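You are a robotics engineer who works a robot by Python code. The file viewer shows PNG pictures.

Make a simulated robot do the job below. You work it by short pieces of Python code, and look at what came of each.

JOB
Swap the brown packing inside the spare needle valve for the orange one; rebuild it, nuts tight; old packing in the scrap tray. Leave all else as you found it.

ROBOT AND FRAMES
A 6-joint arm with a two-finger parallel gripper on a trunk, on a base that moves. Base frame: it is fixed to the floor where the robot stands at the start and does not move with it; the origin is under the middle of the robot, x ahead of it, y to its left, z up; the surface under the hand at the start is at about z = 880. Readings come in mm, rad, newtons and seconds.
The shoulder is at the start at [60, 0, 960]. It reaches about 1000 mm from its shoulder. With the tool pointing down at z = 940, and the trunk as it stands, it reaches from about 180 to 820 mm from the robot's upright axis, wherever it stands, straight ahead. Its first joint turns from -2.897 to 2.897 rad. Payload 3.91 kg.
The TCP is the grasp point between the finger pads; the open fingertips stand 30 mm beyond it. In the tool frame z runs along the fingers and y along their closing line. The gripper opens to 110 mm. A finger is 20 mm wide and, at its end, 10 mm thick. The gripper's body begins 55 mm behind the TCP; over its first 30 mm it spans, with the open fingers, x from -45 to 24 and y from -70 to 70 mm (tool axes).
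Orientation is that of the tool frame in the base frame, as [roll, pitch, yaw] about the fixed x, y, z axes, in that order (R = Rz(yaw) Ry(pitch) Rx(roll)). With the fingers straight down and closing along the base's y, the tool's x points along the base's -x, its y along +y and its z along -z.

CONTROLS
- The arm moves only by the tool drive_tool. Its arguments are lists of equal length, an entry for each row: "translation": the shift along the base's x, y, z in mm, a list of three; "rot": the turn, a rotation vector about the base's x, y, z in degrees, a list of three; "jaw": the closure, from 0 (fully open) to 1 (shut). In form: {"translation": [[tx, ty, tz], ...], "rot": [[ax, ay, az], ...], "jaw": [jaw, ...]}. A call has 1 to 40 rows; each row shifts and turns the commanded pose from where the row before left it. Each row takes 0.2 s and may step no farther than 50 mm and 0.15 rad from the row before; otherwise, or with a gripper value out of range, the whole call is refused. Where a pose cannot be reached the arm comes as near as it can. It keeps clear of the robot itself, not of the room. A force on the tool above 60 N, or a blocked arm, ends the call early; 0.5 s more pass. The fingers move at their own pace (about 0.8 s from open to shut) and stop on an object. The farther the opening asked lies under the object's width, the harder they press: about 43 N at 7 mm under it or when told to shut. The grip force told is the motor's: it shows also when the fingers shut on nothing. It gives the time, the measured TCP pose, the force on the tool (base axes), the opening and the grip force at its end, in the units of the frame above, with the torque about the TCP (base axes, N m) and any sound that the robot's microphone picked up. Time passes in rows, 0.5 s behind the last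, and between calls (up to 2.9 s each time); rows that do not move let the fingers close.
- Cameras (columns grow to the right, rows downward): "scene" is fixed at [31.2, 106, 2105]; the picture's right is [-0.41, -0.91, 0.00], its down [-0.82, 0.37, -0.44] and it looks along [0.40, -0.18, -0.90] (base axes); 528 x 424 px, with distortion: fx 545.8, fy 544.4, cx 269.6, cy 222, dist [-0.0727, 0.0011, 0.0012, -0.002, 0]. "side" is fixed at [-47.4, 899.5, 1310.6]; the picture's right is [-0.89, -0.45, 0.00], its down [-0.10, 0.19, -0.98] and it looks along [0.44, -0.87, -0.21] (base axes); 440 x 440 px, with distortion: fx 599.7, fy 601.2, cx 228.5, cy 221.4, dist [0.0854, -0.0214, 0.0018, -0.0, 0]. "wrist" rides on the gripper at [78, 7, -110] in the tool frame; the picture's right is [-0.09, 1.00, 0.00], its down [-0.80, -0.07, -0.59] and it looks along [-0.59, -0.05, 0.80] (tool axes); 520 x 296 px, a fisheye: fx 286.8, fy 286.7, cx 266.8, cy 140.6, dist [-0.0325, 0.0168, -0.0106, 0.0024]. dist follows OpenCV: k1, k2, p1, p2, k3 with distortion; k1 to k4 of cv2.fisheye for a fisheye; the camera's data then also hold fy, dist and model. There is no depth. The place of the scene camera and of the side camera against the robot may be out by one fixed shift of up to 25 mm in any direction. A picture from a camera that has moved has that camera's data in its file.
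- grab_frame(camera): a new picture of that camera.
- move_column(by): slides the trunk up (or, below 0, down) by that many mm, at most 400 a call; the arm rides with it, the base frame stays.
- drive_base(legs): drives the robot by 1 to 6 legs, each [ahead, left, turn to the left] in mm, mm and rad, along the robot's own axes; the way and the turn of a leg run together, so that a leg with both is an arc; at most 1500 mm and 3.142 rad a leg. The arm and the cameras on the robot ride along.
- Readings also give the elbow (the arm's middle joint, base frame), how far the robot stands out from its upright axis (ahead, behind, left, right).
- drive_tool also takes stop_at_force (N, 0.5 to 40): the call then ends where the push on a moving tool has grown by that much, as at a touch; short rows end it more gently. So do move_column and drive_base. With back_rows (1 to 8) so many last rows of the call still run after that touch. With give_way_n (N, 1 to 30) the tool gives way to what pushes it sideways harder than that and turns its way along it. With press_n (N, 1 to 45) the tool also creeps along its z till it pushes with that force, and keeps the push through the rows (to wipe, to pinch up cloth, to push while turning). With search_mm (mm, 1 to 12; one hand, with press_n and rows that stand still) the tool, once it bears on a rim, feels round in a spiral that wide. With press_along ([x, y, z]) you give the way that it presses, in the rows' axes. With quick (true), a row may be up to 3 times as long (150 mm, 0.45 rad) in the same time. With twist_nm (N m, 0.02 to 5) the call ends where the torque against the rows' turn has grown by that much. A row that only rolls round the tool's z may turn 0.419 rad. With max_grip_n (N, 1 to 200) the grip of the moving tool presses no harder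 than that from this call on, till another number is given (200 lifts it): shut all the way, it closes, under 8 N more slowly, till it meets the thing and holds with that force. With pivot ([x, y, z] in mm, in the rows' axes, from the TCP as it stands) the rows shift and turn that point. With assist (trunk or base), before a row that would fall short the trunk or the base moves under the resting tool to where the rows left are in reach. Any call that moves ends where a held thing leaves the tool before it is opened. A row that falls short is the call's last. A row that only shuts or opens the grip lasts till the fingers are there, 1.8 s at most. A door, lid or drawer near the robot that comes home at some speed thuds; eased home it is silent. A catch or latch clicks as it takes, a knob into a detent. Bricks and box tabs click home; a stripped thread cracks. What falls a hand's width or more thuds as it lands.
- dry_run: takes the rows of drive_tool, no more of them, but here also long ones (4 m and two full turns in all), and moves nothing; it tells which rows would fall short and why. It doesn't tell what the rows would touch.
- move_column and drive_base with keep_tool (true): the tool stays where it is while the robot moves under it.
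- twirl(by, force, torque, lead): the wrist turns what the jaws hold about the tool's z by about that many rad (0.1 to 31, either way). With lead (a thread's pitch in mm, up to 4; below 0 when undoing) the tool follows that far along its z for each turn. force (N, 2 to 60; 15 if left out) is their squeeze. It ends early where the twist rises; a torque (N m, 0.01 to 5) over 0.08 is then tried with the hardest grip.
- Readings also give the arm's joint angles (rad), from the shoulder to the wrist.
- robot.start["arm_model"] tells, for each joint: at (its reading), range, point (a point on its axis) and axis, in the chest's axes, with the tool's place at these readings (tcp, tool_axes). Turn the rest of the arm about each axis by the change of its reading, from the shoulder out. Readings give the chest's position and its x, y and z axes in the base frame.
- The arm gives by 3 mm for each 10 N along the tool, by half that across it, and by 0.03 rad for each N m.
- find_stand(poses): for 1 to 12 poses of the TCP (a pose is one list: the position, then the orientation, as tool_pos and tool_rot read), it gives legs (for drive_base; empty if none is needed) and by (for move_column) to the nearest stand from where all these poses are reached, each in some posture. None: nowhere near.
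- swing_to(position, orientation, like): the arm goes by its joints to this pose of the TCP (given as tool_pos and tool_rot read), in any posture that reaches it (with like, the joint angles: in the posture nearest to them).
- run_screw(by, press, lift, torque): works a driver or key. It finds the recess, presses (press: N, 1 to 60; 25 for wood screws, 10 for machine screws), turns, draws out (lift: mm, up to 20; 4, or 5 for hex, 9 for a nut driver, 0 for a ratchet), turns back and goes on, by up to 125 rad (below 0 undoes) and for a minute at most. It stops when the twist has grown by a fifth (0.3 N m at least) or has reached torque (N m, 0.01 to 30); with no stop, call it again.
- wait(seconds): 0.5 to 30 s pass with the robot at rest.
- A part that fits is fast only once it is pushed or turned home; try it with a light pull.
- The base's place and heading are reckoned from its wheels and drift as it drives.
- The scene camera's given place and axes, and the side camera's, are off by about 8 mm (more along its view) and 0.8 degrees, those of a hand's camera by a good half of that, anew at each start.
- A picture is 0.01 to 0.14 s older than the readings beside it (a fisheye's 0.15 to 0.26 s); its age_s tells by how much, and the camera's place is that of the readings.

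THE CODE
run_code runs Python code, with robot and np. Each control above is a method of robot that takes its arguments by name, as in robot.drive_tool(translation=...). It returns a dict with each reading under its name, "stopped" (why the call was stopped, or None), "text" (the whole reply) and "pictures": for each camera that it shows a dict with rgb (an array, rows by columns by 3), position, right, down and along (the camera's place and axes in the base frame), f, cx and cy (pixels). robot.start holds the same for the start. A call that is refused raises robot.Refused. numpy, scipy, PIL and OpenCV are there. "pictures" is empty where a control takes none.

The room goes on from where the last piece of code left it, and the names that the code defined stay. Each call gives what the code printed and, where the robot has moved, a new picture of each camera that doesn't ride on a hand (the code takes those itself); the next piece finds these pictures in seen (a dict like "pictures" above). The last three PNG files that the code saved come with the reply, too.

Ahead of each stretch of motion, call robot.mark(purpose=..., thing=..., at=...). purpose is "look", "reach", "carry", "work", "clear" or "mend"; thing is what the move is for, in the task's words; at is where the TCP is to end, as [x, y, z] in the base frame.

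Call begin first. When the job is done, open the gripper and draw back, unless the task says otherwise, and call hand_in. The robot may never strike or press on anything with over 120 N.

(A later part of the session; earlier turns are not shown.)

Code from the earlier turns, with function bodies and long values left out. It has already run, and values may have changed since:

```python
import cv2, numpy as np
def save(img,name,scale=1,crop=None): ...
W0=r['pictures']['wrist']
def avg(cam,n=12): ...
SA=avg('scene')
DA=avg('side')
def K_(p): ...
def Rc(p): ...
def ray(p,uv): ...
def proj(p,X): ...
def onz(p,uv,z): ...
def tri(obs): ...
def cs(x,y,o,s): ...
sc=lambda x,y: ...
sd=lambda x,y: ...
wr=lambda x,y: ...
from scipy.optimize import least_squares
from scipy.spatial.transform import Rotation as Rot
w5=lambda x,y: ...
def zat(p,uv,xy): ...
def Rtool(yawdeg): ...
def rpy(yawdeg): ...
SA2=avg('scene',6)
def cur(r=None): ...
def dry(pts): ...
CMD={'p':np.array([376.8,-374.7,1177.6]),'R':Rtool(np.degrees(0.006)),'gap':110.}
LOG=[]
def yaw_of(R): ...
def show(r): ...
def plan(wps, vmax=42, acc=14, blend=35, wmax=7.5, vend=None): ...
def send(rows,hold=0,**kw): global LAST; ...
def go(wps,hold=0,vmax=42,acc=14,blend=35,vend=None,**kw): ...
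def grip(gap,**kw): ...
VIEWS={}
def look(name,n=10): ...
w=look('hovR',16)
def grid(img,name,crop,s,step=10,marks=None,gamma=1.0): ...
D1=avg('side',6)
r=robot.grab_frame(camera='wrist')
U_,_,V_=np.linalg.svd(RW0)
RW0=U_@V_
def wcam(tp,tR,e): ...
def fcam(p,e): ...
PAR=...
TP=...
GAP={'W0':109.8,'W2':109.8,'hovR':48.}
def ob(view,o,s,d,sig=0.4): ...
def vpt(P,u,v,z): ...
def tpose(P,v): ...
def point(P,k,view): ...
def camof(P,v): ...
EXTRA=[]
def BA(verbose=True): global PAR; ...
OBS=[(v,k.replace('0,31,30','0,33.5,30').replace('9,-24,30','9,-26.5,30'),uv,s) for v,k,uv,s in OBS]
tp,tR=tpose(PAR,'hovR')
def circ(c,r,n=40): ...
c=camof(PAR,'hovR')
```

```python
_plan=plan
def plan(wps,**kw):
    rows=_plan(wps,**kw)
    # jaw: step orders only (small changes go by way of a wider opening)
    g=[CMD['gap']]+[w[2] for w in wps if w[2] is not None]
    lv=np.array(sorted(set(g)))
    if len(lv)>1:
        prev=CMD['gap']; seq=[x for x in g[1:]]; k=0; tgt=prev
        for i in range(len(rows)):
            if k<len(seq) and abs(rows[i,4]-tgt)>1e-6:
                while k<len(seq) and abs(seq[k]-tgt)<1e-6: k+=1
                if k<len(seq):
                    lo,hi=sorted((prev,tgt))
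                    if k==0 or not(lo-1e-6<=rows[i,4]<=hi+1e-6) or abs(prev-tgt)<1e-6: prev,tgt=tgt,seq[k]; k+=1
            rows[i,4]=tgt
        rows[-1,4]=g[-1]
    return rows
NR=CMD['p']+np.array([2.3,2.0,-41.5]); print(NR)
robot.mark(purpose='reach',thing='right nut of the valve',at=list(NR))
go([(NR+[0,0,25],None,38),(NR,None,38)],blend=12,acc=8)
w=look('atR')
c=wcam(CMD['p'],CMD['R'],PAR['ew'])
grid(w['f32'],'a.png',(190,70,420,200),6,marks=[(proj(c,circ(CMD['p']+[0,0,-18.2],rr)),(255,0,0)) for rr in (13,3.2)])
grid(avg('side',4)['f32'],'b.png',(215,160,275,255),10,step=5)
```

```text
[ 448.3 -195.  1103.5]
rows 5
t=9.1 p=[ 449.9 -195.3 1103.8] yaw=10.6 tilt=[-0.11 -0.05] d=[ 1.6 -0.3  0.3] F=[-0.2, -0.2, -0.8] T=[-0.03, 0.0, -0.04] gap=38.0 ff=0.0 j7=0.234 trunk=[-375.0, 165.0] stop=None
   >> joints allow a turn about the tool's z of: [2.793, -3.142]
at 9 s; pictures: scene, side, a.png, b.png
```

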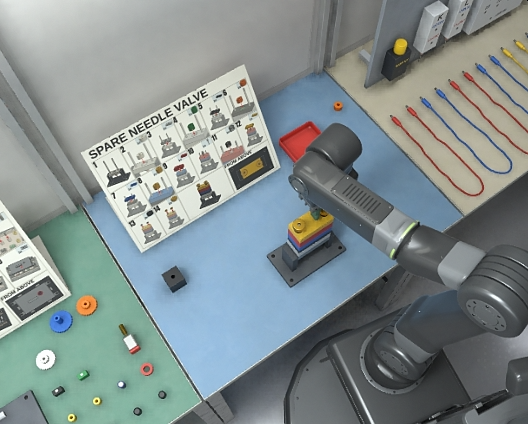

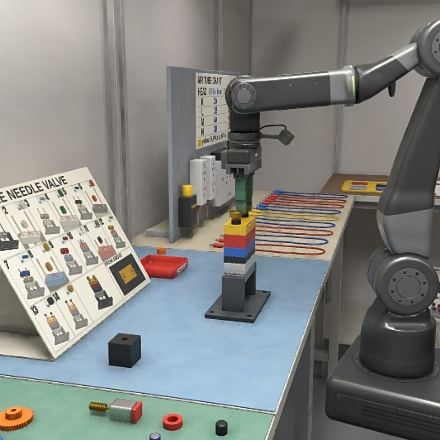

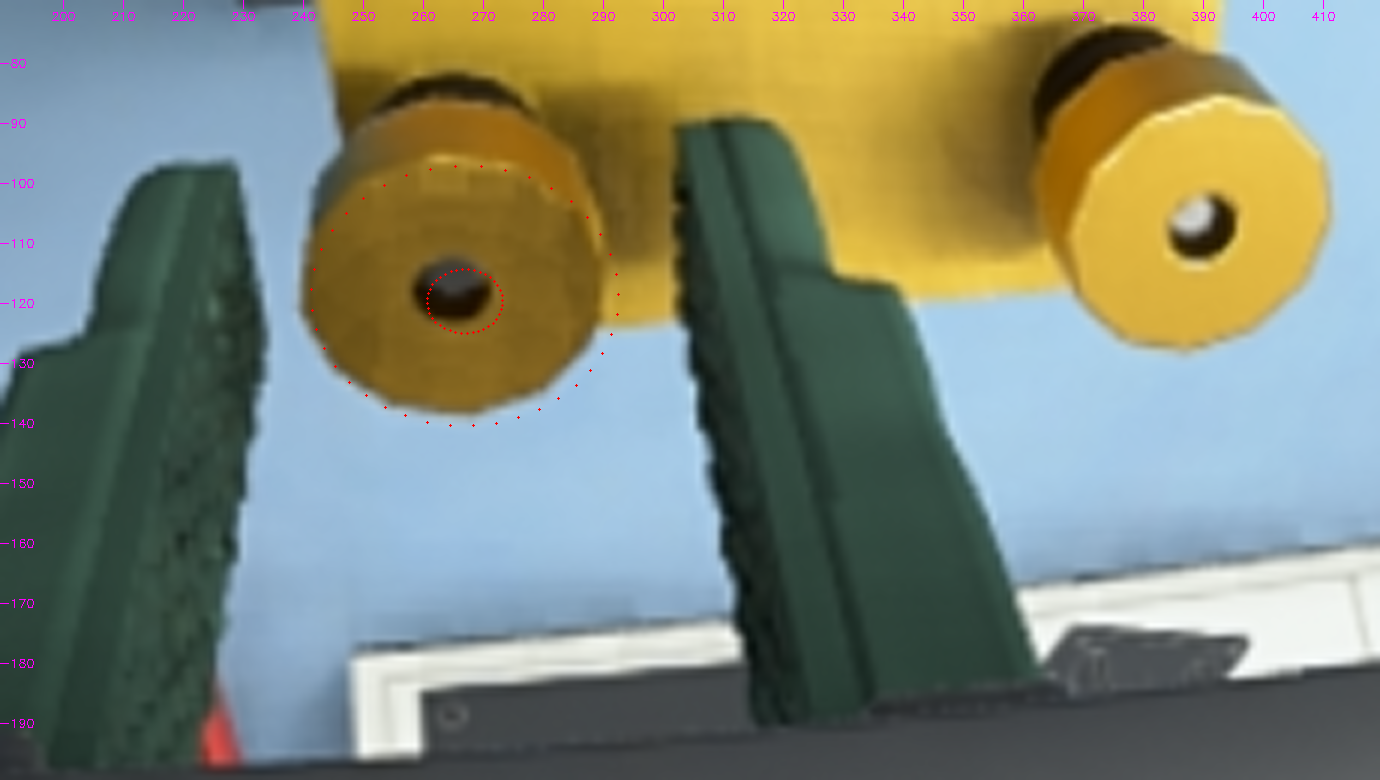

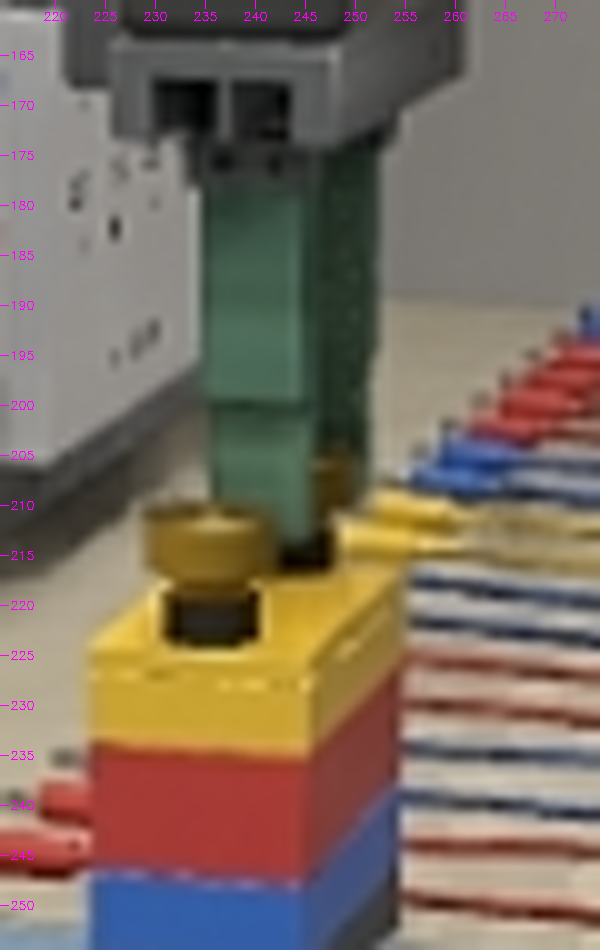

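```python
def addview(name,sig=(1.0,.002)):
    w=VIEWS[name]; p,R=w['meas']; TP[name]=((p+w['cmd'][0])/2,Rtool(w['cmd'][1]),sig); GAP[name]=w['gap']
addview('atR')
ob('atR',(190,70),6,{'nR':(452,288),'nL':(1202,226),'f+-':(235,161),'f--':(268,340),'f++':(676,126)})
BA()
for v in ('hovR','atR'):
    tp,tR=tpose(PAR,v); print(v,'est',tp,'cmd',VIEWS[v]['cmd'][0],'meas',VIEWS[v]['meas'][0],'from cam',VIEWS[v]['position']-VIEWS[v]['meas'][1].apply([78,7,-110]))
print('nutR rel',point(PAR,'nR',0)-tp)
AM=robot.start['arm_model']
def fk(j,r):
    p=np.array(AM['tcp'],float); R=Rot.from_matrix(np.array(AM['tool_axes']).T)
    for i in range(6,-1,-1):
        ax=np.array(AM['axis'][i]); 
        if np.linalg.norm(ax)==0: continue
        Q=Rot.from_rotvec(ax/np.linalg.norm(ax)*(j[i]-AM['at'][i])); o=np.array(AM['point'][i]); p=o+Q.apply(p-o); R=Q*R
    return p,R
for p,y,r in LOG: 
    q,R=fk(r['joint angles'],r); print(p,r['tool_pos'],Rot.from_euler('z',0.006).apply(q)+[77.5,-262.3,960],r['chest position'],r['chest axes'][0])
```

```text
C [ 441.54 -163.46   11.85] +- [0.66 0.76 0.16]
dim [33.55 21.68 44.03 37.66 72.38] +- [0.21 0.17 0.22 0.27 0.38]
z [1084.87 1059.96 1040.43 1015.23  996.71  983.72  889.62] +- [0.88 0.95 1.   1.13 1.21 1.27 1.71]
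ew [-0.75 -0.39  5.46 -0.15  0.02  0.1 ] +- [0.38 0.44 0.37 0.13 0.13 0.13]
es [-16.07   4.22  -1.27   0.46   0.39   0.74] +- [4.35 4.64 5.04 0.17 0.17 0.22]
ed [-15.27  -2.77   6.6   -0.06   0.4    0.09] +- [5.14 6.51 4.46 0.18 0.16 0.21]
cube [497.63 151.79 918.59] +- [1.53 2.08 1.9 ]
org [ 802.18 -427.42  894.76] +- [3.39 3.04 3.05]
fw [9.4] +- [0.11]
t_W0 [ 0.51  0.84 -1.68 -0.01 -0.05 -0.02] +- [0.87 0.82 0.85 0.15 0.16 0.18]
t_W2 [-0.05  0.92 -0.04  0.07 -0.04  0.05] +- [0.57 0.82 0.59 0.11 0.1  0.1 ]
t_hovR [ 0.12 -1.12 -0.25 -0.11  0.03 -0.03] +- [0.52 0.7  0.58 0.12 0.1  0.1 ]
t_atR [-0.2   0.02  0.99  0.02  0.   -0.01] +- [0.6  0.69 0.79 0.11 0.11 0.11]
  big atR f+- [ 0.85 -0.13]
  big atR f++ [-0.85 -0.17]
hovR est [ 446.12 -198.42 1144.75] cmd [ 446. -197. 1145.] meas [ 446.1 -197.8 1145.1] from cam [ 447.16 -197.45 1148.43]
atR est [ 448.9  -195.13 1104.64] cmd [ 448.3 -195.  1103.5] meas [ 449.9 -195.3 1103.8] from cam [ 449.16 -195.07 1104.95]
nutR rel [ -0.47  -1.16 -19.76]
[ 446. -197. 1145.] [446.1, -197.8, 1145.1] [ 445.81 -197.2  1146.09] [77.8, -262.1, 960.0] [1.0, 0.0059, 0.0]
[ 448.3 -195.  1103.5] [449.9, -195.3, 1103.8] [ 448.09 -194.18 1104.5 ] [77.9, -262.1, 960.0] [1.0, 0.0059, -0.0001]
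at 9 s; pictures: none, as the robot has not moved
```

```python
def step(d,dyaw=0,gap=None,**kw):
    return send([np.r_[CMD['p']+np.array(d,float),yaw_of(CMD['R'])+dyaw,CMD['gap'] if gap is None else gap]],**kw)
step([-0.6,-1.2,-1.0],gap=34)
w=look('atR2',6)
robot.mark(purpose='work',thing='right nut of the valve',at=list(CMD['p']+[0,0,3]))
r=robot.twirl(by=-12.6,force=20,torque=1.0,lead=-1.5); LAST=r; show(r); print(r['text'])
w2=look('atR3',6)
c=wcam(CMD['p'],CMD['R'],PAR['ew'])
mk=[(proj(c,circ(CMD['p']+[0,0,-18.8],rr)),(255,0,0)) for rr in (13,3.2)]
grid(w['f32'],'a.png',(190,60,420,170),6,marks=mk)
grid(w2['f32'],'b.png',(150,30,420,200),5,marks=mk)
grid(avg('side',4)['f32'],'c.png',(215,160,275,255),10,step=5)
```

```text
t=10.0 p=[ 448.5 -196.6 1103.4] yaw=10.6 tilt=[-0.09 -0.17] d=[ 0.8 -0.4  0.9] F=[0.4, -0.3, 0.5] T=[0.01, 0.01, 0.02] gap=33.8 ff=0.1 j7=0.232 trunk=[-375.0, 165.0] stop=None
   >> joints allow a turn about the tool's z of: [2.793, -3.142]
t=68.8 p=[ 448.4 -195.7 1105.3] yaw=12.4 tilt=[-0.49  0.1 ] d=[0.7 0.5 2.8] F=[-0.1, -0.6, 0.7] T=[-0.02, -0.02, 0.0] gap=41.2 ff=0.1 j7=0.197 trunk=[-375.0, 165.0] stop=None
   >> mean force: [-0.13, -0.34, 0.04]
   >> fingers rolled: -12.601
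   >> strokes: 6
t: 68.8
tool_pos: [448.4, -195.7, 1105.3]
tool_rot: [3.138, -0.008, -2.926]
contact_force: [-0.1, -0.6, 0.7]
mean force: [-0.13, -0.34, 0.04]
torque: [-0.02, -0.02, 0.0]
finger_gap: 41.2
finger_force: 0.1
joint angles: [-0.408, 0.019, 0.0, 1.637, 0.003, 1.494, 0.197]
elbow: [100.8, -279.9, 1391.7]
trunk travel left (down, up): [-375.0, 165.0]
robot x, y, heading: [78.9, -263.1, 0.01]
stands out: [421.0, 280.0, 280.0, 280.0]
chest position: [77.9, -262.1, 960.0]
chest axes: [[1.0, 0.0059, -0.0001], [-0.0059, 1.0, -0.0001], [0.0001, 0.0001, 1.0]]
fingers rolled: -12.601
strokes: 6
at 69 s; pictures: scene, side, a.png, b.png, c.png
```

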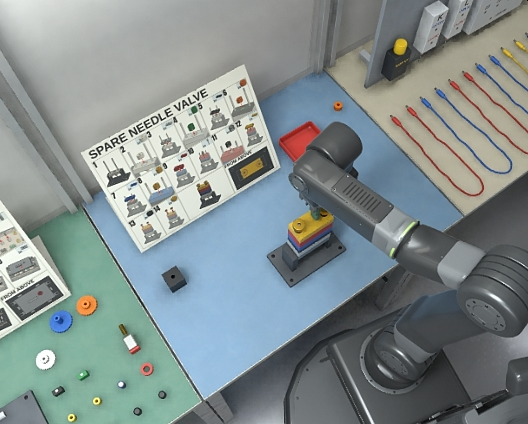

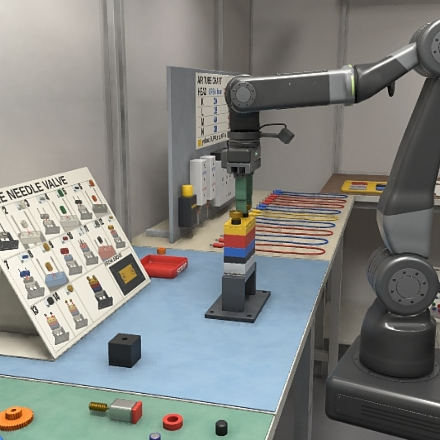

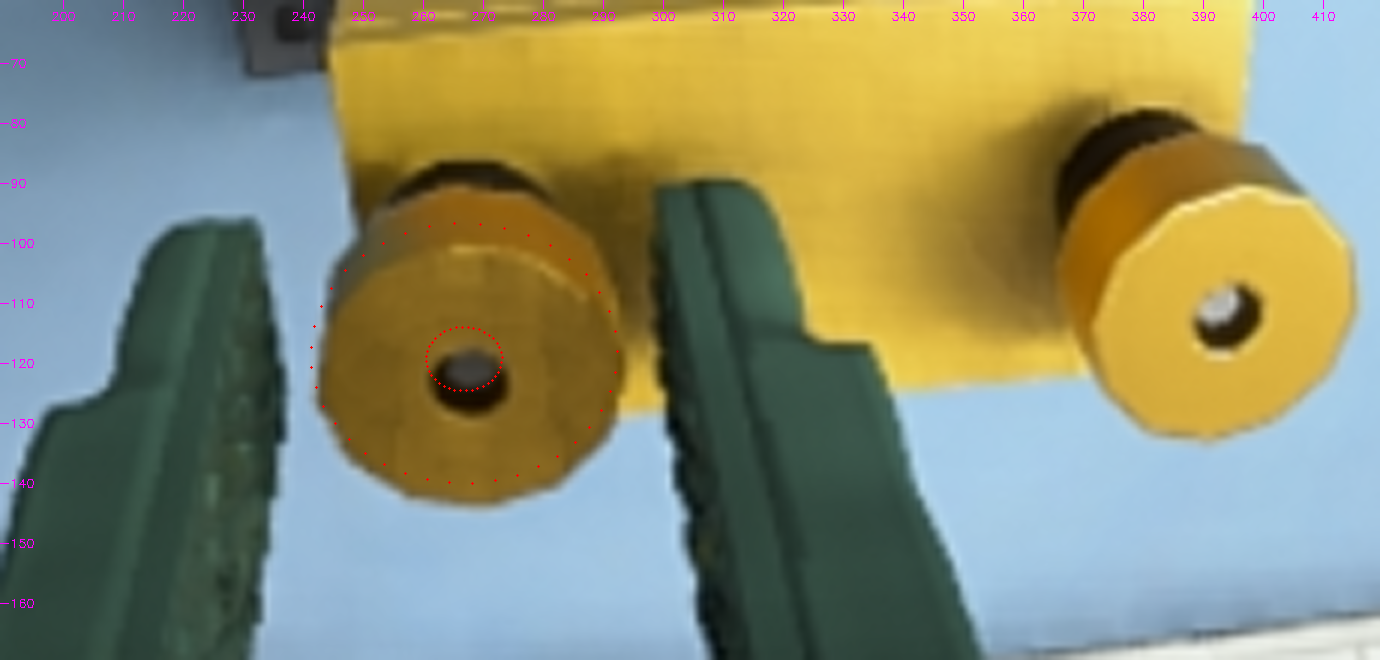

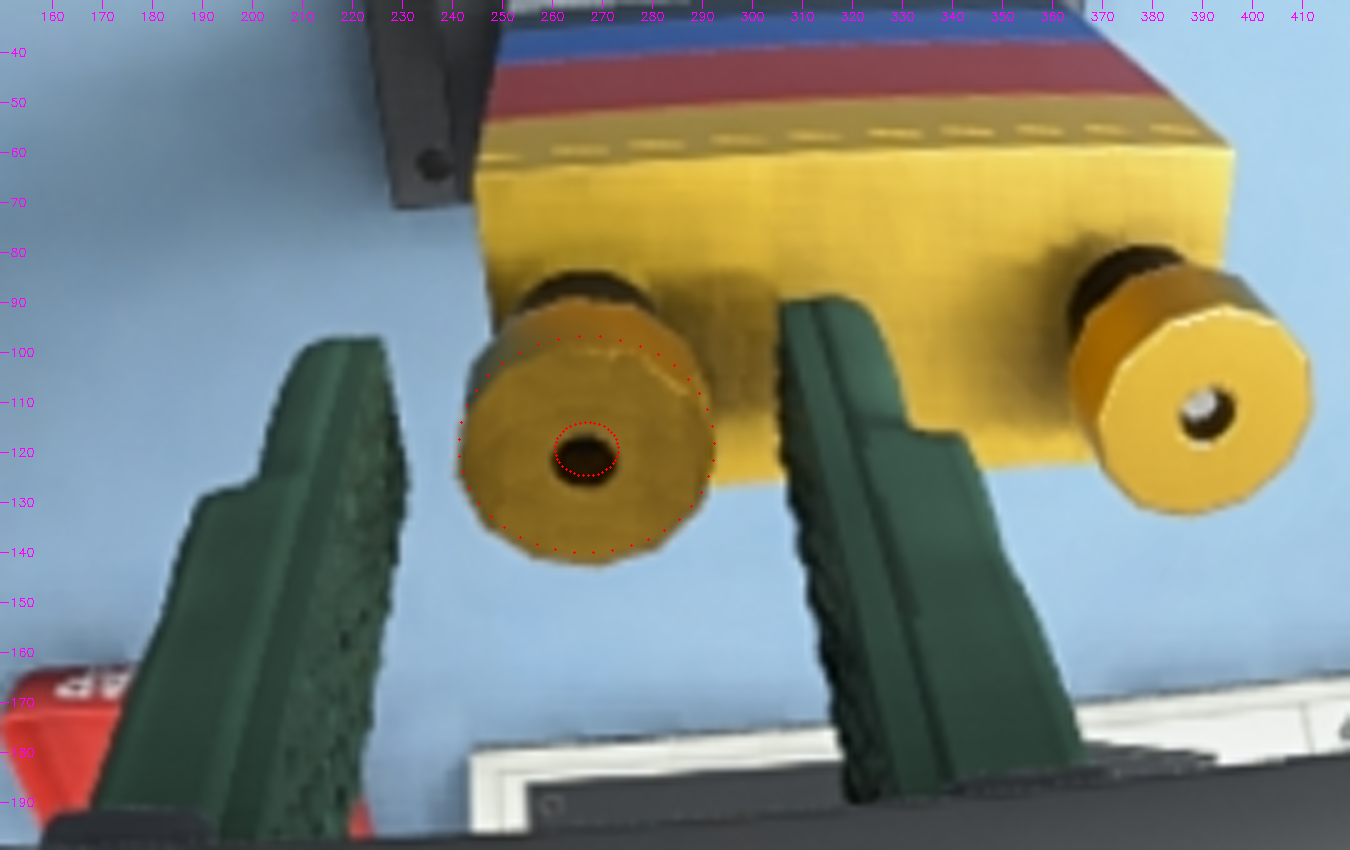

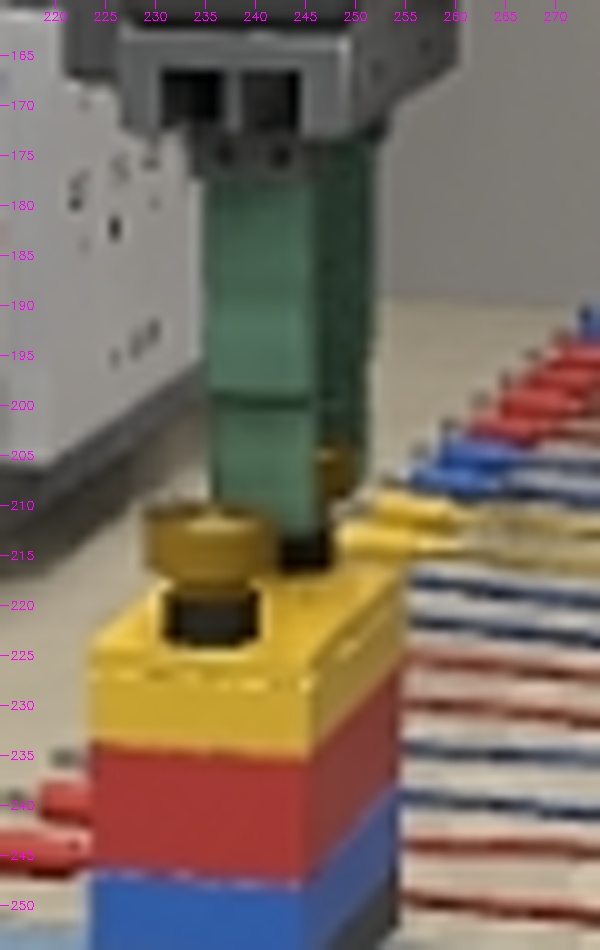

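```python
addview('atR2'); VIEWS['atR3']['cmd']=(CMD['p']+[0,0,3],12.4); addview('atR3',(1.5,.006))
ob('atR2',(190,60),6,{'nR':(470,382),'nL':(1227,316),'c1NR':(329,45),'hFR':(298,18)})
PAR['zs']=[1087.]
ob('atR3',(150,30),5,{'sR':(586,461),'nL':(1209,412),'c1NR':(474,171),'c1NL':(1235,147),'hFR':(435,164),'c2NR':(485,122),'c2NL':(1168,95),'c3NR':(496,68),'c3NL':(1105,42)})
BA()
for v in ('hovR','atR','atR2','atR3'):
    tp,tR=tpose(PAR,v); print(v,'est',tp,'cmd',VIEWS[v]['cmd'][0],'meas',VIEWS[v]['meas'][0],'from cam',VIEWS[v]['position']-VIEWS[v]['meas'][1].apply([78,7,-110]), 'nut in tool',tR.inv().apply(point(PAR,'nR',0)-tp))
w=avg('wrist',4); print(np.abs(w['f32']-VIEWS['atR3']['f32']).mean(), w['position'],VIEWS['atR3']['position'])
```

```text
C [ 441.66 -163.25   11.87] +- [0.6  0.6  0.15]
dim [33.63 21.62 44.09 37.6  72.21] +- [0.19 0.16 0.22 0.26 0.38]
z [1085.01 1060.05 1040.42 1015.27  996.7   983.69  889.39] +- [0.81 0.89 0.95 1.07 1.16 1.22 1.66]
ew [-0.82 -0.15  5.41 -0.08  0.06  0.15] +- [0.35 0.4  0.36 0.11 0.12 0.12]
es [-15.71   4.14  -1.33   0.46   0.4    0.75] +- [4.33 4.58 5.07 0.17 0.16 0.22]
ed [-15.84  -2.38   7.72  -0.02   0.43   0.12] +- [5.08 6.41 4.5  0.18 0.16 0.21]
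cube [497.78 151.98 918.49] +- [1.48 1.97 1.85]
org [ 802.66 -427.25  894.21] +- [3.37 3.03 3.02]
fw [9.4] +- [0.11]
t_W0 [ 0.81  0.99 -1.62  0.05 -0.04  0.01] +- [0.84 0.75 0.83 0.14 0.16 0.17]
t_W2 [ 0.06  1.18  0.11  0.11 -0.05  0.06] +- [0.56 0.86 0.58 0.12 0.1  0.1 ]
t_hovR [ 0.27 -0.93 -0.1  -0.06  0.04 -0.01] +- [0.48 0.56 0.53 0.11 0.1  0.1 ]
t_atR [-0.24  0.12  1.41  0.02  0.01 -0.01] +- [0.55 0.55 0.76 0.11 0.11 0.11]
zs [1087.01] +- [0.98]
t_atR2 [-0.54 -0.36 -0.6  -0.11 -0.05 -0.05] +- [0.51 0.54 0.63 0.13 0.1  0.11]
t_atR3 [-0.07 -0.23 -0.58  0.07  0.51  0.01] +- [0.55 0.56 0.68 0.16 0.2  0.18]
  big atR f+- [ 0.82 -0.13]
  big atR f++ [-0.89 -0.17]
  big atR2 hFR [-0.87  0.18]
  big atR3 c1NR [0.2  1.01]
  big atR3 c1NL [-1.08 -0.2 ]
hovR est [ 446.27 -198.23 1144.9 ] cmd [ 446. -197. 1145.] meas [ 446.1 -197.8 1145.1] from cam [ 447.16 -197.45 1148.43] nut in tool [-2.7   1.66 59.89]
atR est [ 448.86 -195.03 1105.06] cmd [ 448.3 -195.  1103.5] meas [ 449.9 -195.3 1103.8] from cam [ 449.16 -195.07 1104.95] nut in tool [ 0.49 -1.06 20.04]
atR2 est [ 447.56 -196.76 1102.35] cmd [ 447.7 -196.2 1102.5] meas [ 448.5 -196.6 1103.4] from cam [ 448.   -195.69 1104.06] nut in tool [-1.1   0.43 17.34]
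atR3 est [ 447.98 -196.18 1104.82] cmd [ 447.7 -196.2 1105.5] meas [ 448.4 -195.7 1105.3] from cam [ 449.24 -195.75 1106.36] nut in tool [-0.76 -0.17 19.8 ]
2.6216323 [ 372.5 -205.8 1217. ] [ 372.5 -205.8 1217. ]
at 69 s; pictures: none, as the robot has not moved
```

```python
robot.mark(purpose='work',thing='right nut of the valve',at=[448,-196,1112])
r=robot.twirl(by=-31,force=20,torque=1.0,lead=-1.0); LAST=r; show(r)
w2=look('atR4',6)
c=wcam(CMD['p'],CMD['R'],PAR['ew'])
mk=[(proj(c,circ(CMD['p']+[0,0,-18.8],rr)),(255,0,0)) for rr in (13,3.2)]
grid(w2['f32'],'b.png',(130,10,420,200),5,marks=mk)
grid(avg('side',4)['f32'],'c.png',(215,160,275,255),10,step=5)
```

```text
t=128.0 p=[ 449.  -196.  1113.3] yaw=172.9 tilt=[-0.22 -0.87] d=[ 1.3  0.2 10.8] F=[0.1, 0.3, -1.3] T=[0.02, -0.01, 0.0] gap=26.3 ff=21.7 j7=-2.592 trunk=[-375.0, 165.0] stop=it has come off its thread and is still held
   >> fingers rolled: -15.359
   >> strokes: 6
   >> stopped: it has come off its thread and is still held
at 128 s; pictures: scene, side, b.png, c.png
```

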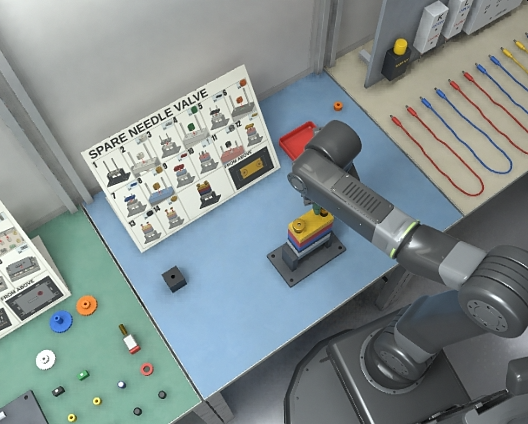

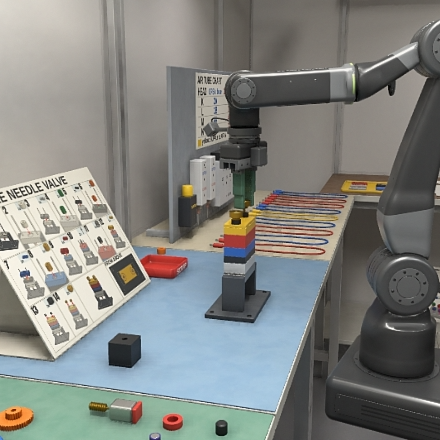

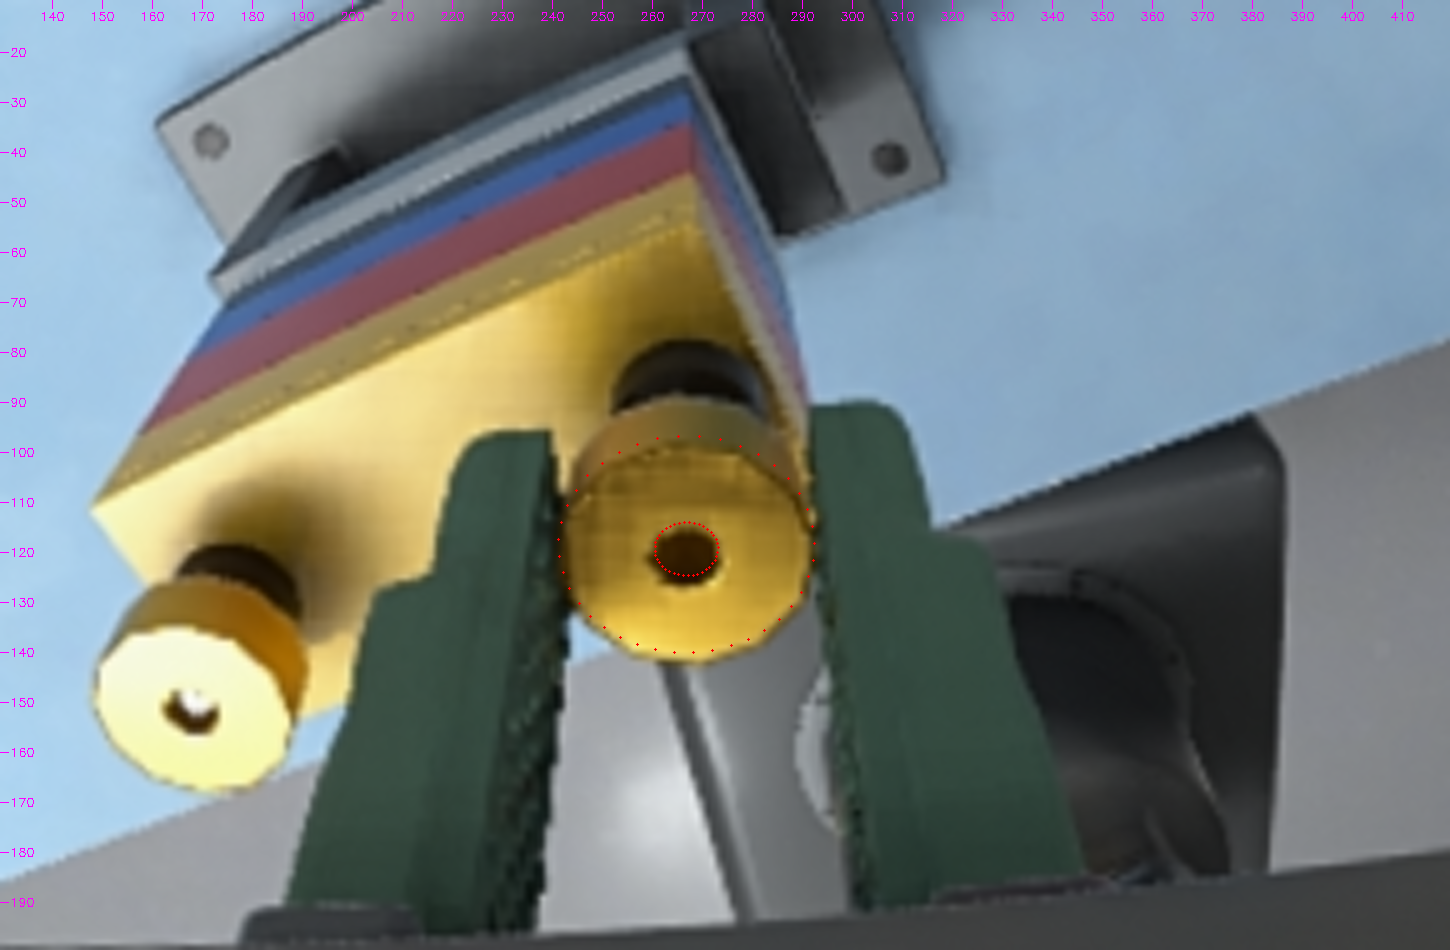

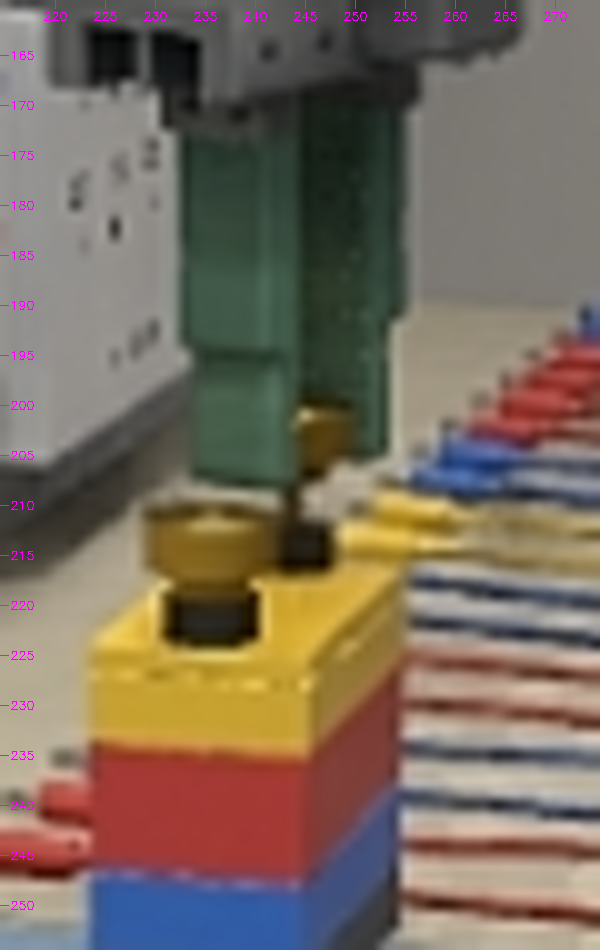

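```python
def sync():
    p,R=cur(); CMD['p']=p.copy(); CMD['R']=Rtool(yaw_of(R))
sync(); CMD['gap']=0.
w=VIEWS['atR4']; TP['atR4']=(w['meas'][0],w['meas'][1],(1.0,.004)); GAP['atR4']=26.3
ob('atR4',(130,10),5,{'nL':(190,706),'c1FL':(90,512),'c1FR':(696,222),'c2FR':(695,170),'c3FR':(692,121),'c4FR':(689,89),'hFL':(211,141),'hNR':(890,159)})
BA()
for v in ('atR2','atR3','atR4'):
    tp,tR=tpose(PAR,v); print(v,'est',tp,'meas',VIEWS[v]['meas'][0],'tilt',np.degrees(tR.as_matrix()[:2,2]),'nut in tool',tR.inv().apply(point(PAR,'nR',0)-tp))
def V(u,v,z): return vpt(PAR,u,v,z)
def UV(p):
    p=np.array(p,float); a=np.radians(PAR['C'][2]); d=p[...,:2]-PAR['C'][:2]
    return np.stack([d[...,0]*np.cos(a)+d[...,1]*np.sin(a),-d[...,0]*np.sin(a)+d[...,1]*np.cos(a),p[...,2]],-1)
Sc=camof(PAR,'S'); Dc=camof(PAR,'D')
print('table',UV(onz(Sc,[[203,398],[464,216],[325,72],[83,205]],881)))
print('board',UV(onz(Sc,[[141.5,252.5],[280.5,167]],881)),'cube',UV(PAR['cube']),'org',UV(PAR['org']))
print('tray',UV(onz(Sc,[[279,141],[309.5,121],[333.5,146.5],[302,168]],903)))
bt=tri([(Sc,[244,63.5]),(Dc,cs(348,68,(0,150),4))]); print('board top R',UV(bt[0]),bt[1])
print('table z',zat(Dc,cs(648,1078,(195,225),11),V(-49,84,0)),zat(Dc,cs(648,1035,(195,225),11),V(-49,84,0)))
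def boxpts(x0,x1,y0,y1,z0,z1,d=8):
    g=np.meshgrid(*[np.linspace(a,b,max(2,int((b-a)/d)+1)) for a,b in((x0,x1),(y0,y1),(z0,z1))]); return np.c_[g[0].ravel(),g[1].ravel(),g[2].ravel()]
BODY=np.vstack([boxpts(-45,24,-70,70,-85,-55),boxpts(-52,52,-70,70,-160,-85,14),boxpts(55,108,-20,35,-140,-95),boxpts(-58,58,-58,58,-260,-160,14)])
OBST={'valve':[-23,23,-58,58,880,1086],'foot':[-50,50,-85,85,880,890],'cube':[99,141,276,318,880,919]}
def clearance(rows,held=None,skip=0):
    out={}
    for i,q in enumerate(rows):
        g=max(q[4],20)/2
        F=np.vstack([boxpts(-10,10,g,g+10,0,30),boxpts(-10,10,-g-10,-g,0,30),boxpts(-10,10,g,g+17,-55,0),boxpts(-10,10,-g-17,-g,-55,0)]+([held] if held is not None else []))
        for nm,Pn in (('body',BODY),('fing',F)):
            X=UV(q[:3]+Rtool(q[3]).apply(Pn))
            for k,b in OBST.items():
                lo=np.array(b[0::2]);hi=np.array(b[1::2]); d=np.linalg.norm(np.maximum(0,np.maximum(lo-X,X-hi)),axis=1).min()
                out.setdefault((nm,k),[]).append(int(d))
            d=((226+(X[:,2]-881)*0.55-X[:,0])*0.87+1e3*((X[:,1]<-110)|(X[:,1]>340)|(X[:,2]>1160))).min(); out.setdefault((nm,'board'),[]).append(int(d))
    for k,v in out.items():
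        if min(v)<30: print('  clr',k,v)
YS=PAR['C'][2]+90
SLOT={'nutR':(105,185),'nutL':(160,185),'spR':(105,145),'spL':(160,145),'cap':(160,105),'bush':(105,105),'yellow':(-100,190),'red':(-30,190),'blue':(40,190)}
s=SLOT['nutR']
wp=[(CMD['p']+[0,0,35],None,None),(V(55,100,1140),135,None),(V(s[0],s[1],1040),YS,None),(V(s[0],s[1],922),YS,None)]
rows=plan(wp,blend=[18,60,60]); print(len(rows)); clearance(rows)
```

```text
C [ 441.61 -163.43   11.82] +- [0.48 0.55 0.15]
dim [33.63 21.57 44.15 37.53 72.15] +- [0.17 0.15 0.19 0.23 0.34]
z [1085.14 1060.44 1040.61 1015.52  996.91  983.96  889.75] +- [0.7  0.77 0.83 0.94 1.02 1.08 1.45]
ew [-0.85 -0.16  5.41 -0.08  0.06  0.15] +- [0.33 0.37 0.36 0.1  0.11 0.12]
es [-15.28   4.07  -1.87   0.46   0.4    0.72] +- [4.27 4.46 4.8  0.17 0.16 0.21]
ed [-14.88  -3.24   7.74  -0.02   0.43   0.09] +- [4.98 5.82 4.48 0.18 0.16 0.21]
cube [497.84 151.54 918.86] +- [1.35 1.8  1.67]
org [ 802.24 -427.47  894.51] +- [3.16 2.97 2.92]
fw [9.39] +- [0.11]
t_W0 [ 0.89  0.84 -1.54  0.07 -0.04 -0.01] +- [0.83 0.73 0.81 0.14 0.15 0.17]
t_W2 [ 0.1   1.09  0.16  0.12 -0.05  0.05] +- [0.56 0.8  0.58 0.12 0.1  0.1 ]
t_hovR [ 0.26 -1.1   0.06 -0.05  0.05 -0.03] +- [0.44 0.53 0.51 0.1  0.1  0.1 ]
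t_atR [-0.28 -0.05  1.49  0.02  0.01 -0.01] +- [0.53 0.53 0.75 0.11 0.11 0.11]
zs [1087.34] +- [0.89]
t_atR2 [-0.54 -0.54 -0.47 -0.12 -0.04 -0.04] +- [0.48 0.51 0.6  0.14 0.1  0.11]
t_atR3 [-0.09 -0.43 -0.35  0.08  0.52 -0.02] +- [0.53 0.53 0.64 0.16 0.19 0.18]
t_atR4 [-0.02  0.67 -0.76  0.12  0.01  0.09] +- [0.68 0.56 0.68 0.14 0.14 0.17]
  big atR f+- [ 0.84 -0.13]
  big atR f++ [-0.86 -0.17]
  big atR2 hFR [-0.85  0.14]
  big atR3 c1NR [0.13 1.1 ]
  big atR3 c1NL [-0.86 -0.08]
  big atR4 nL [0.23 1.15]
  big atR4 c1FL [ 0.21 -1.28]
atR2 est [ 447.56 -196.94 1102.48] meas [ 448.5 -196.6 1103.4] tilt [ 0.04 -0.12] nut in tool [-1.02  0.44 17.34]
atR3 est [ 447.96 -196.38 1105.05] meas [ 448.4 -195.7 1105.3] tilt [-0.52  0.08] nut in tool [-0.71 -0.16 19.91]
atR4 est [ 448.98 -195.33 1112.54] meas [ 449.  -196.  1113.3] tilt [-0.23 -0.75] nut in tool [-0.29  0.7  27.41]
table [[-144.46  385.51  881.  ]
 [-150.6  -384.76  881.  ]
 [ 417.91 -381.66  881.  ]
 [ 431.15  383.74  881.  ]]
board [[230.42 325.46 881.  ]
 [231.96 -90.26 881.  ]] cube [119.58 296.77 918.86] org [ 298.88 -332.33  894.51]
tray [[ 288.41 -125.61  903.  ]
 [ 293.57 -229.93  903.  ]
 [ 192.27 -232.1   903.  ]
 [ 187.11 -125.46  903.  ]]
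board top R [ 379.25  -89.11 1140.93] [array([-0.1, -0.1]), array([0.1, 0. ])]
table z 881.0627453116489 888.9280366690816
18
  clr ('fing', 'valve') [6, 28, 30, 29, 28, 26, 26, 31, 44, 60, 74, 92, 111, 124, 129, 129, 129, 129]
at 128 s; pictures: none, as the robot has not moved
```

```python
robot.mark(purpose='carry',thing='right nut',at=list(V(s[0],s[1],913.5)))
go(wp,blend=[18,60,60],hold=2,max_grip_n=25)
w=look('nutR_low',6)
c=wcam(CMD['p'],CMD['R'],PAR['ew'])
mk=[(proj(c,circ(CMD['p']+[0,0,-18.8],rr)),(255,0,0)) for rr in (13,3.2)]
grid(w['f32'],'a.png',(180,50,360,180),6,marks=mk)
d=avg('side',4)
u,v=proj(Dc,CMD['p']+[0,0,-30])[0].astype(int)
grid(d['f32'],'b.png',(u-35,v-40,u+35,v+25),12,step=5,marks=[(proj(Dc,circ([*CMD['p'][:2],881],8)),(255,0,0))])
grid(d['f32'],'c.png',(215,190,275,255),12,step=5)
```

```text
rows 18
t=132.7 p=[507.2  40.3 922.9] yaw=102.0 tilt=[-0.95 -0.09] d=[0.73 1.14 0.9 ] F=[0.2, 0.6, -1.2] T=[0.0, -0.04, 0.03] gap=25.9 ff=25.6 j7=-0.967 trunk=[-375.0, 165.0] stop=None
   >> mean force: [0.29, 0.19, -0.63]
   >> joints allow a turn about the tool's z of: [3.84, -1.92]
at 133 s; pictures: scene, side, a.png, b.png, c.png
```

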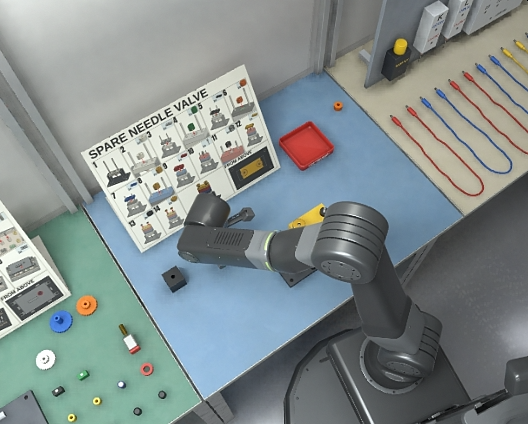

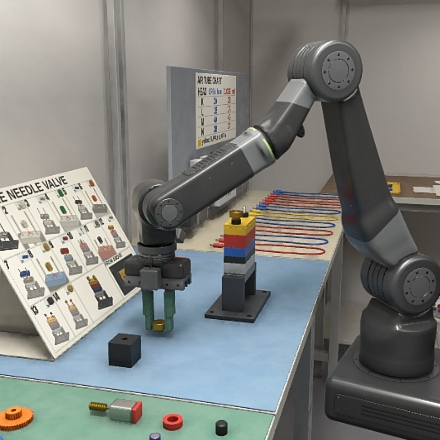

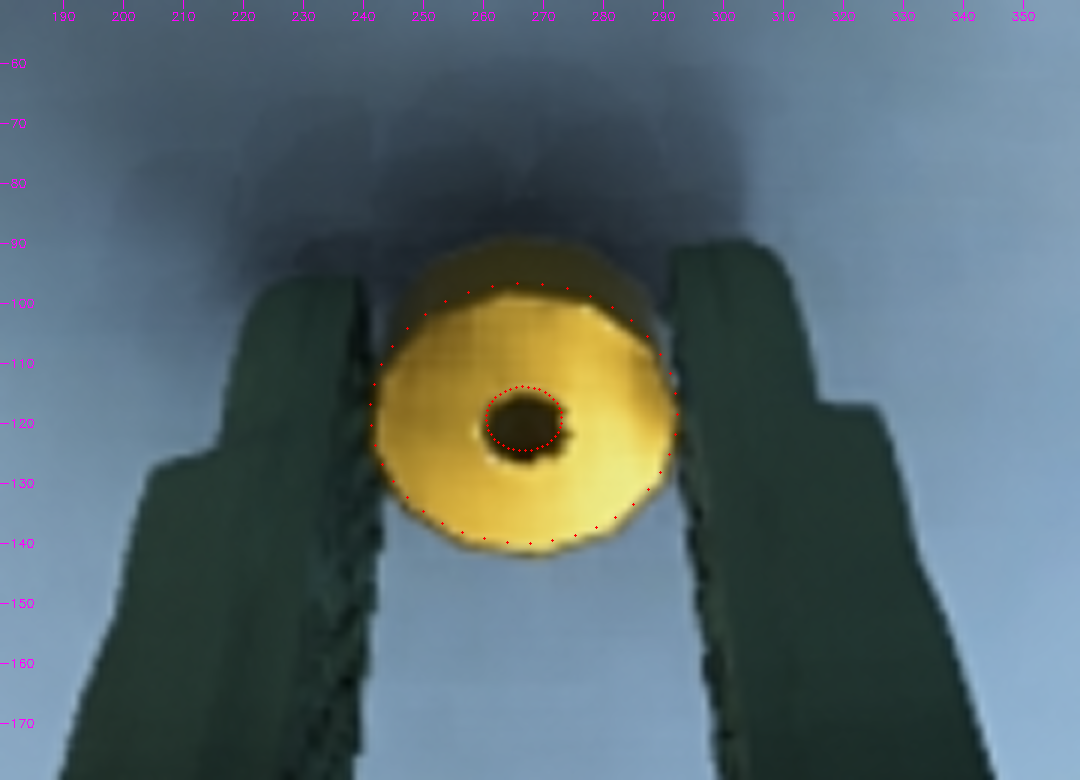

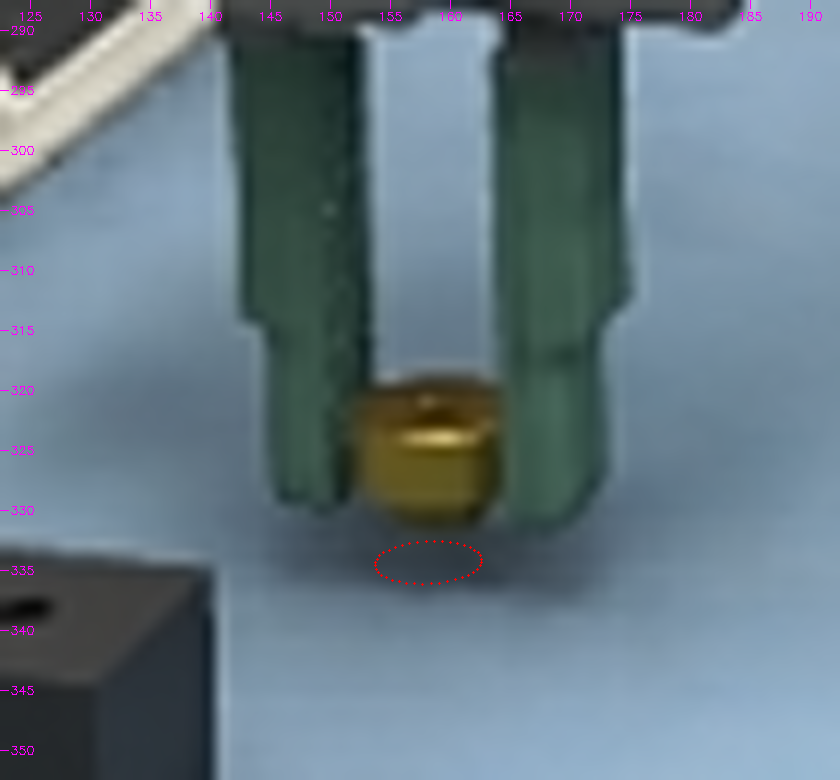

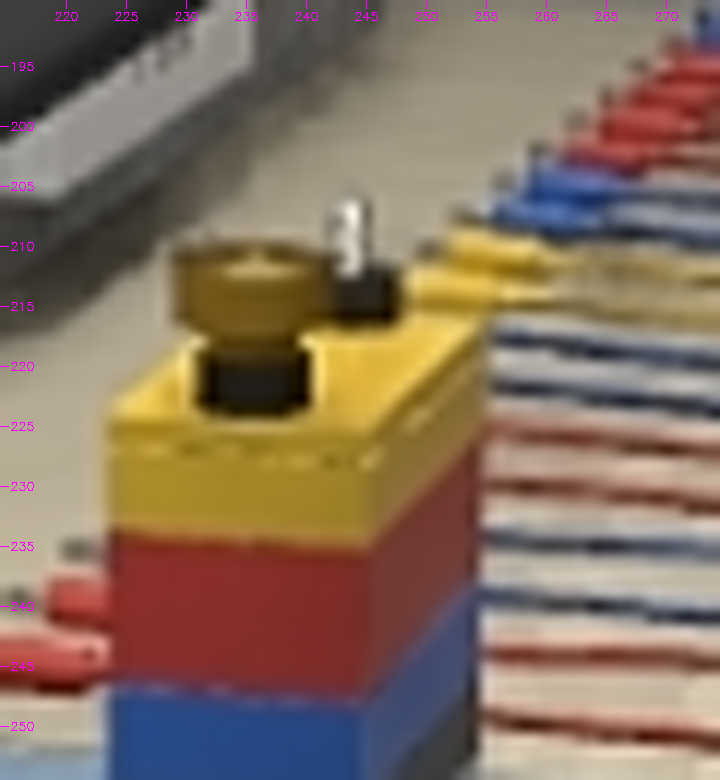

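```python
def send(rows,hold=0,level=False,**kw):
    global LAST
    p=CMD['p'].copy(); y=yaw_of(CMD['R']); tr=[];ro=[];jw=[]
    for q in rows:
        tr.append([float(a) for a in q[:3]-p]); dy=(q[3]-y+180)%360-180; ro.append([0,0,float(dy)]); jw.append(float(np.clip(1-q[4]/110,0,1))); p=q[:3].copy(); y=q[3]
    if level is not False:
        z=cur()[1].as_matrix()[:,2] if level is True else np.r_[np.radians(level),-1]
        c=Rot.from_rotvec(np.cross(z,[0,0,-1]))
        ro[0]=[float(a) for a in (Rot.from_rotvec(ro[0],degrees=True)*c).as_rotvec(degrees=True)]
    for i in range(hold): tr.append([0,0,0]);ro.append([0,0,0]);jw.append(jw[-1])
    r=robot.drive_tool(translation=tr,rot=ro,jaw=jw,**kw); LAST=r
    CMD['p']=p; CMD['R']=Rtool(y); CMD['gap']=rows[-1][4]
    show(r); LOG.append((p.copy(),y,r))
    if r['stopped']: sync()
    return r
def down(dz,f=3,stp=4,dxy=(0,0),**kw):
    n=int(np.ceil(dz/stp)); y=yaw_of(CMD['R'])
    return send([np.r_[CMD['p']+[dxy[0],dxy[1],-dz*(i+1)/n],y,CMD['gap']] for i in range(n)],stop_at_force=f,**kw)
r=down(14,f=3,stp=3,level=(-0.92,-0.08))
w=look('nutR_set',4)
grid(w['f32'],'a.png',(180,50,360,180),6,marks=mk)
d=avg('side',4)
grid(d['f32'],'b.png',(u-35,v-40,u+35,v+25),12,step=5)
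```

```text
t=134.3 p=[505.3  39.8 913. ] yaw=102.0 tilt=[ 0.13 -0.15] d=[-1.17  0.64  5.  ] F=[0.1, -0.3, -0.8] T=[0.0, 0.04, 0.02] gap=25.9 ff=25.3 j7=-0.953 trunk=[-375.0, 165.0] stop=stopped in row 5: the force on the tool changed by as much as was asked; the commanded pose now lies on the row's line, as far along as the tool got
   >> joints allow a turn about the tool's z of: [3.84, -1.92]
   >> stopped in row 5: the force on the tool changed by as much as was asked; the commanded pose now lies on the row's line, as far along as the tool got
at 134 s; pictures: scene, side, a.png, b.png
```

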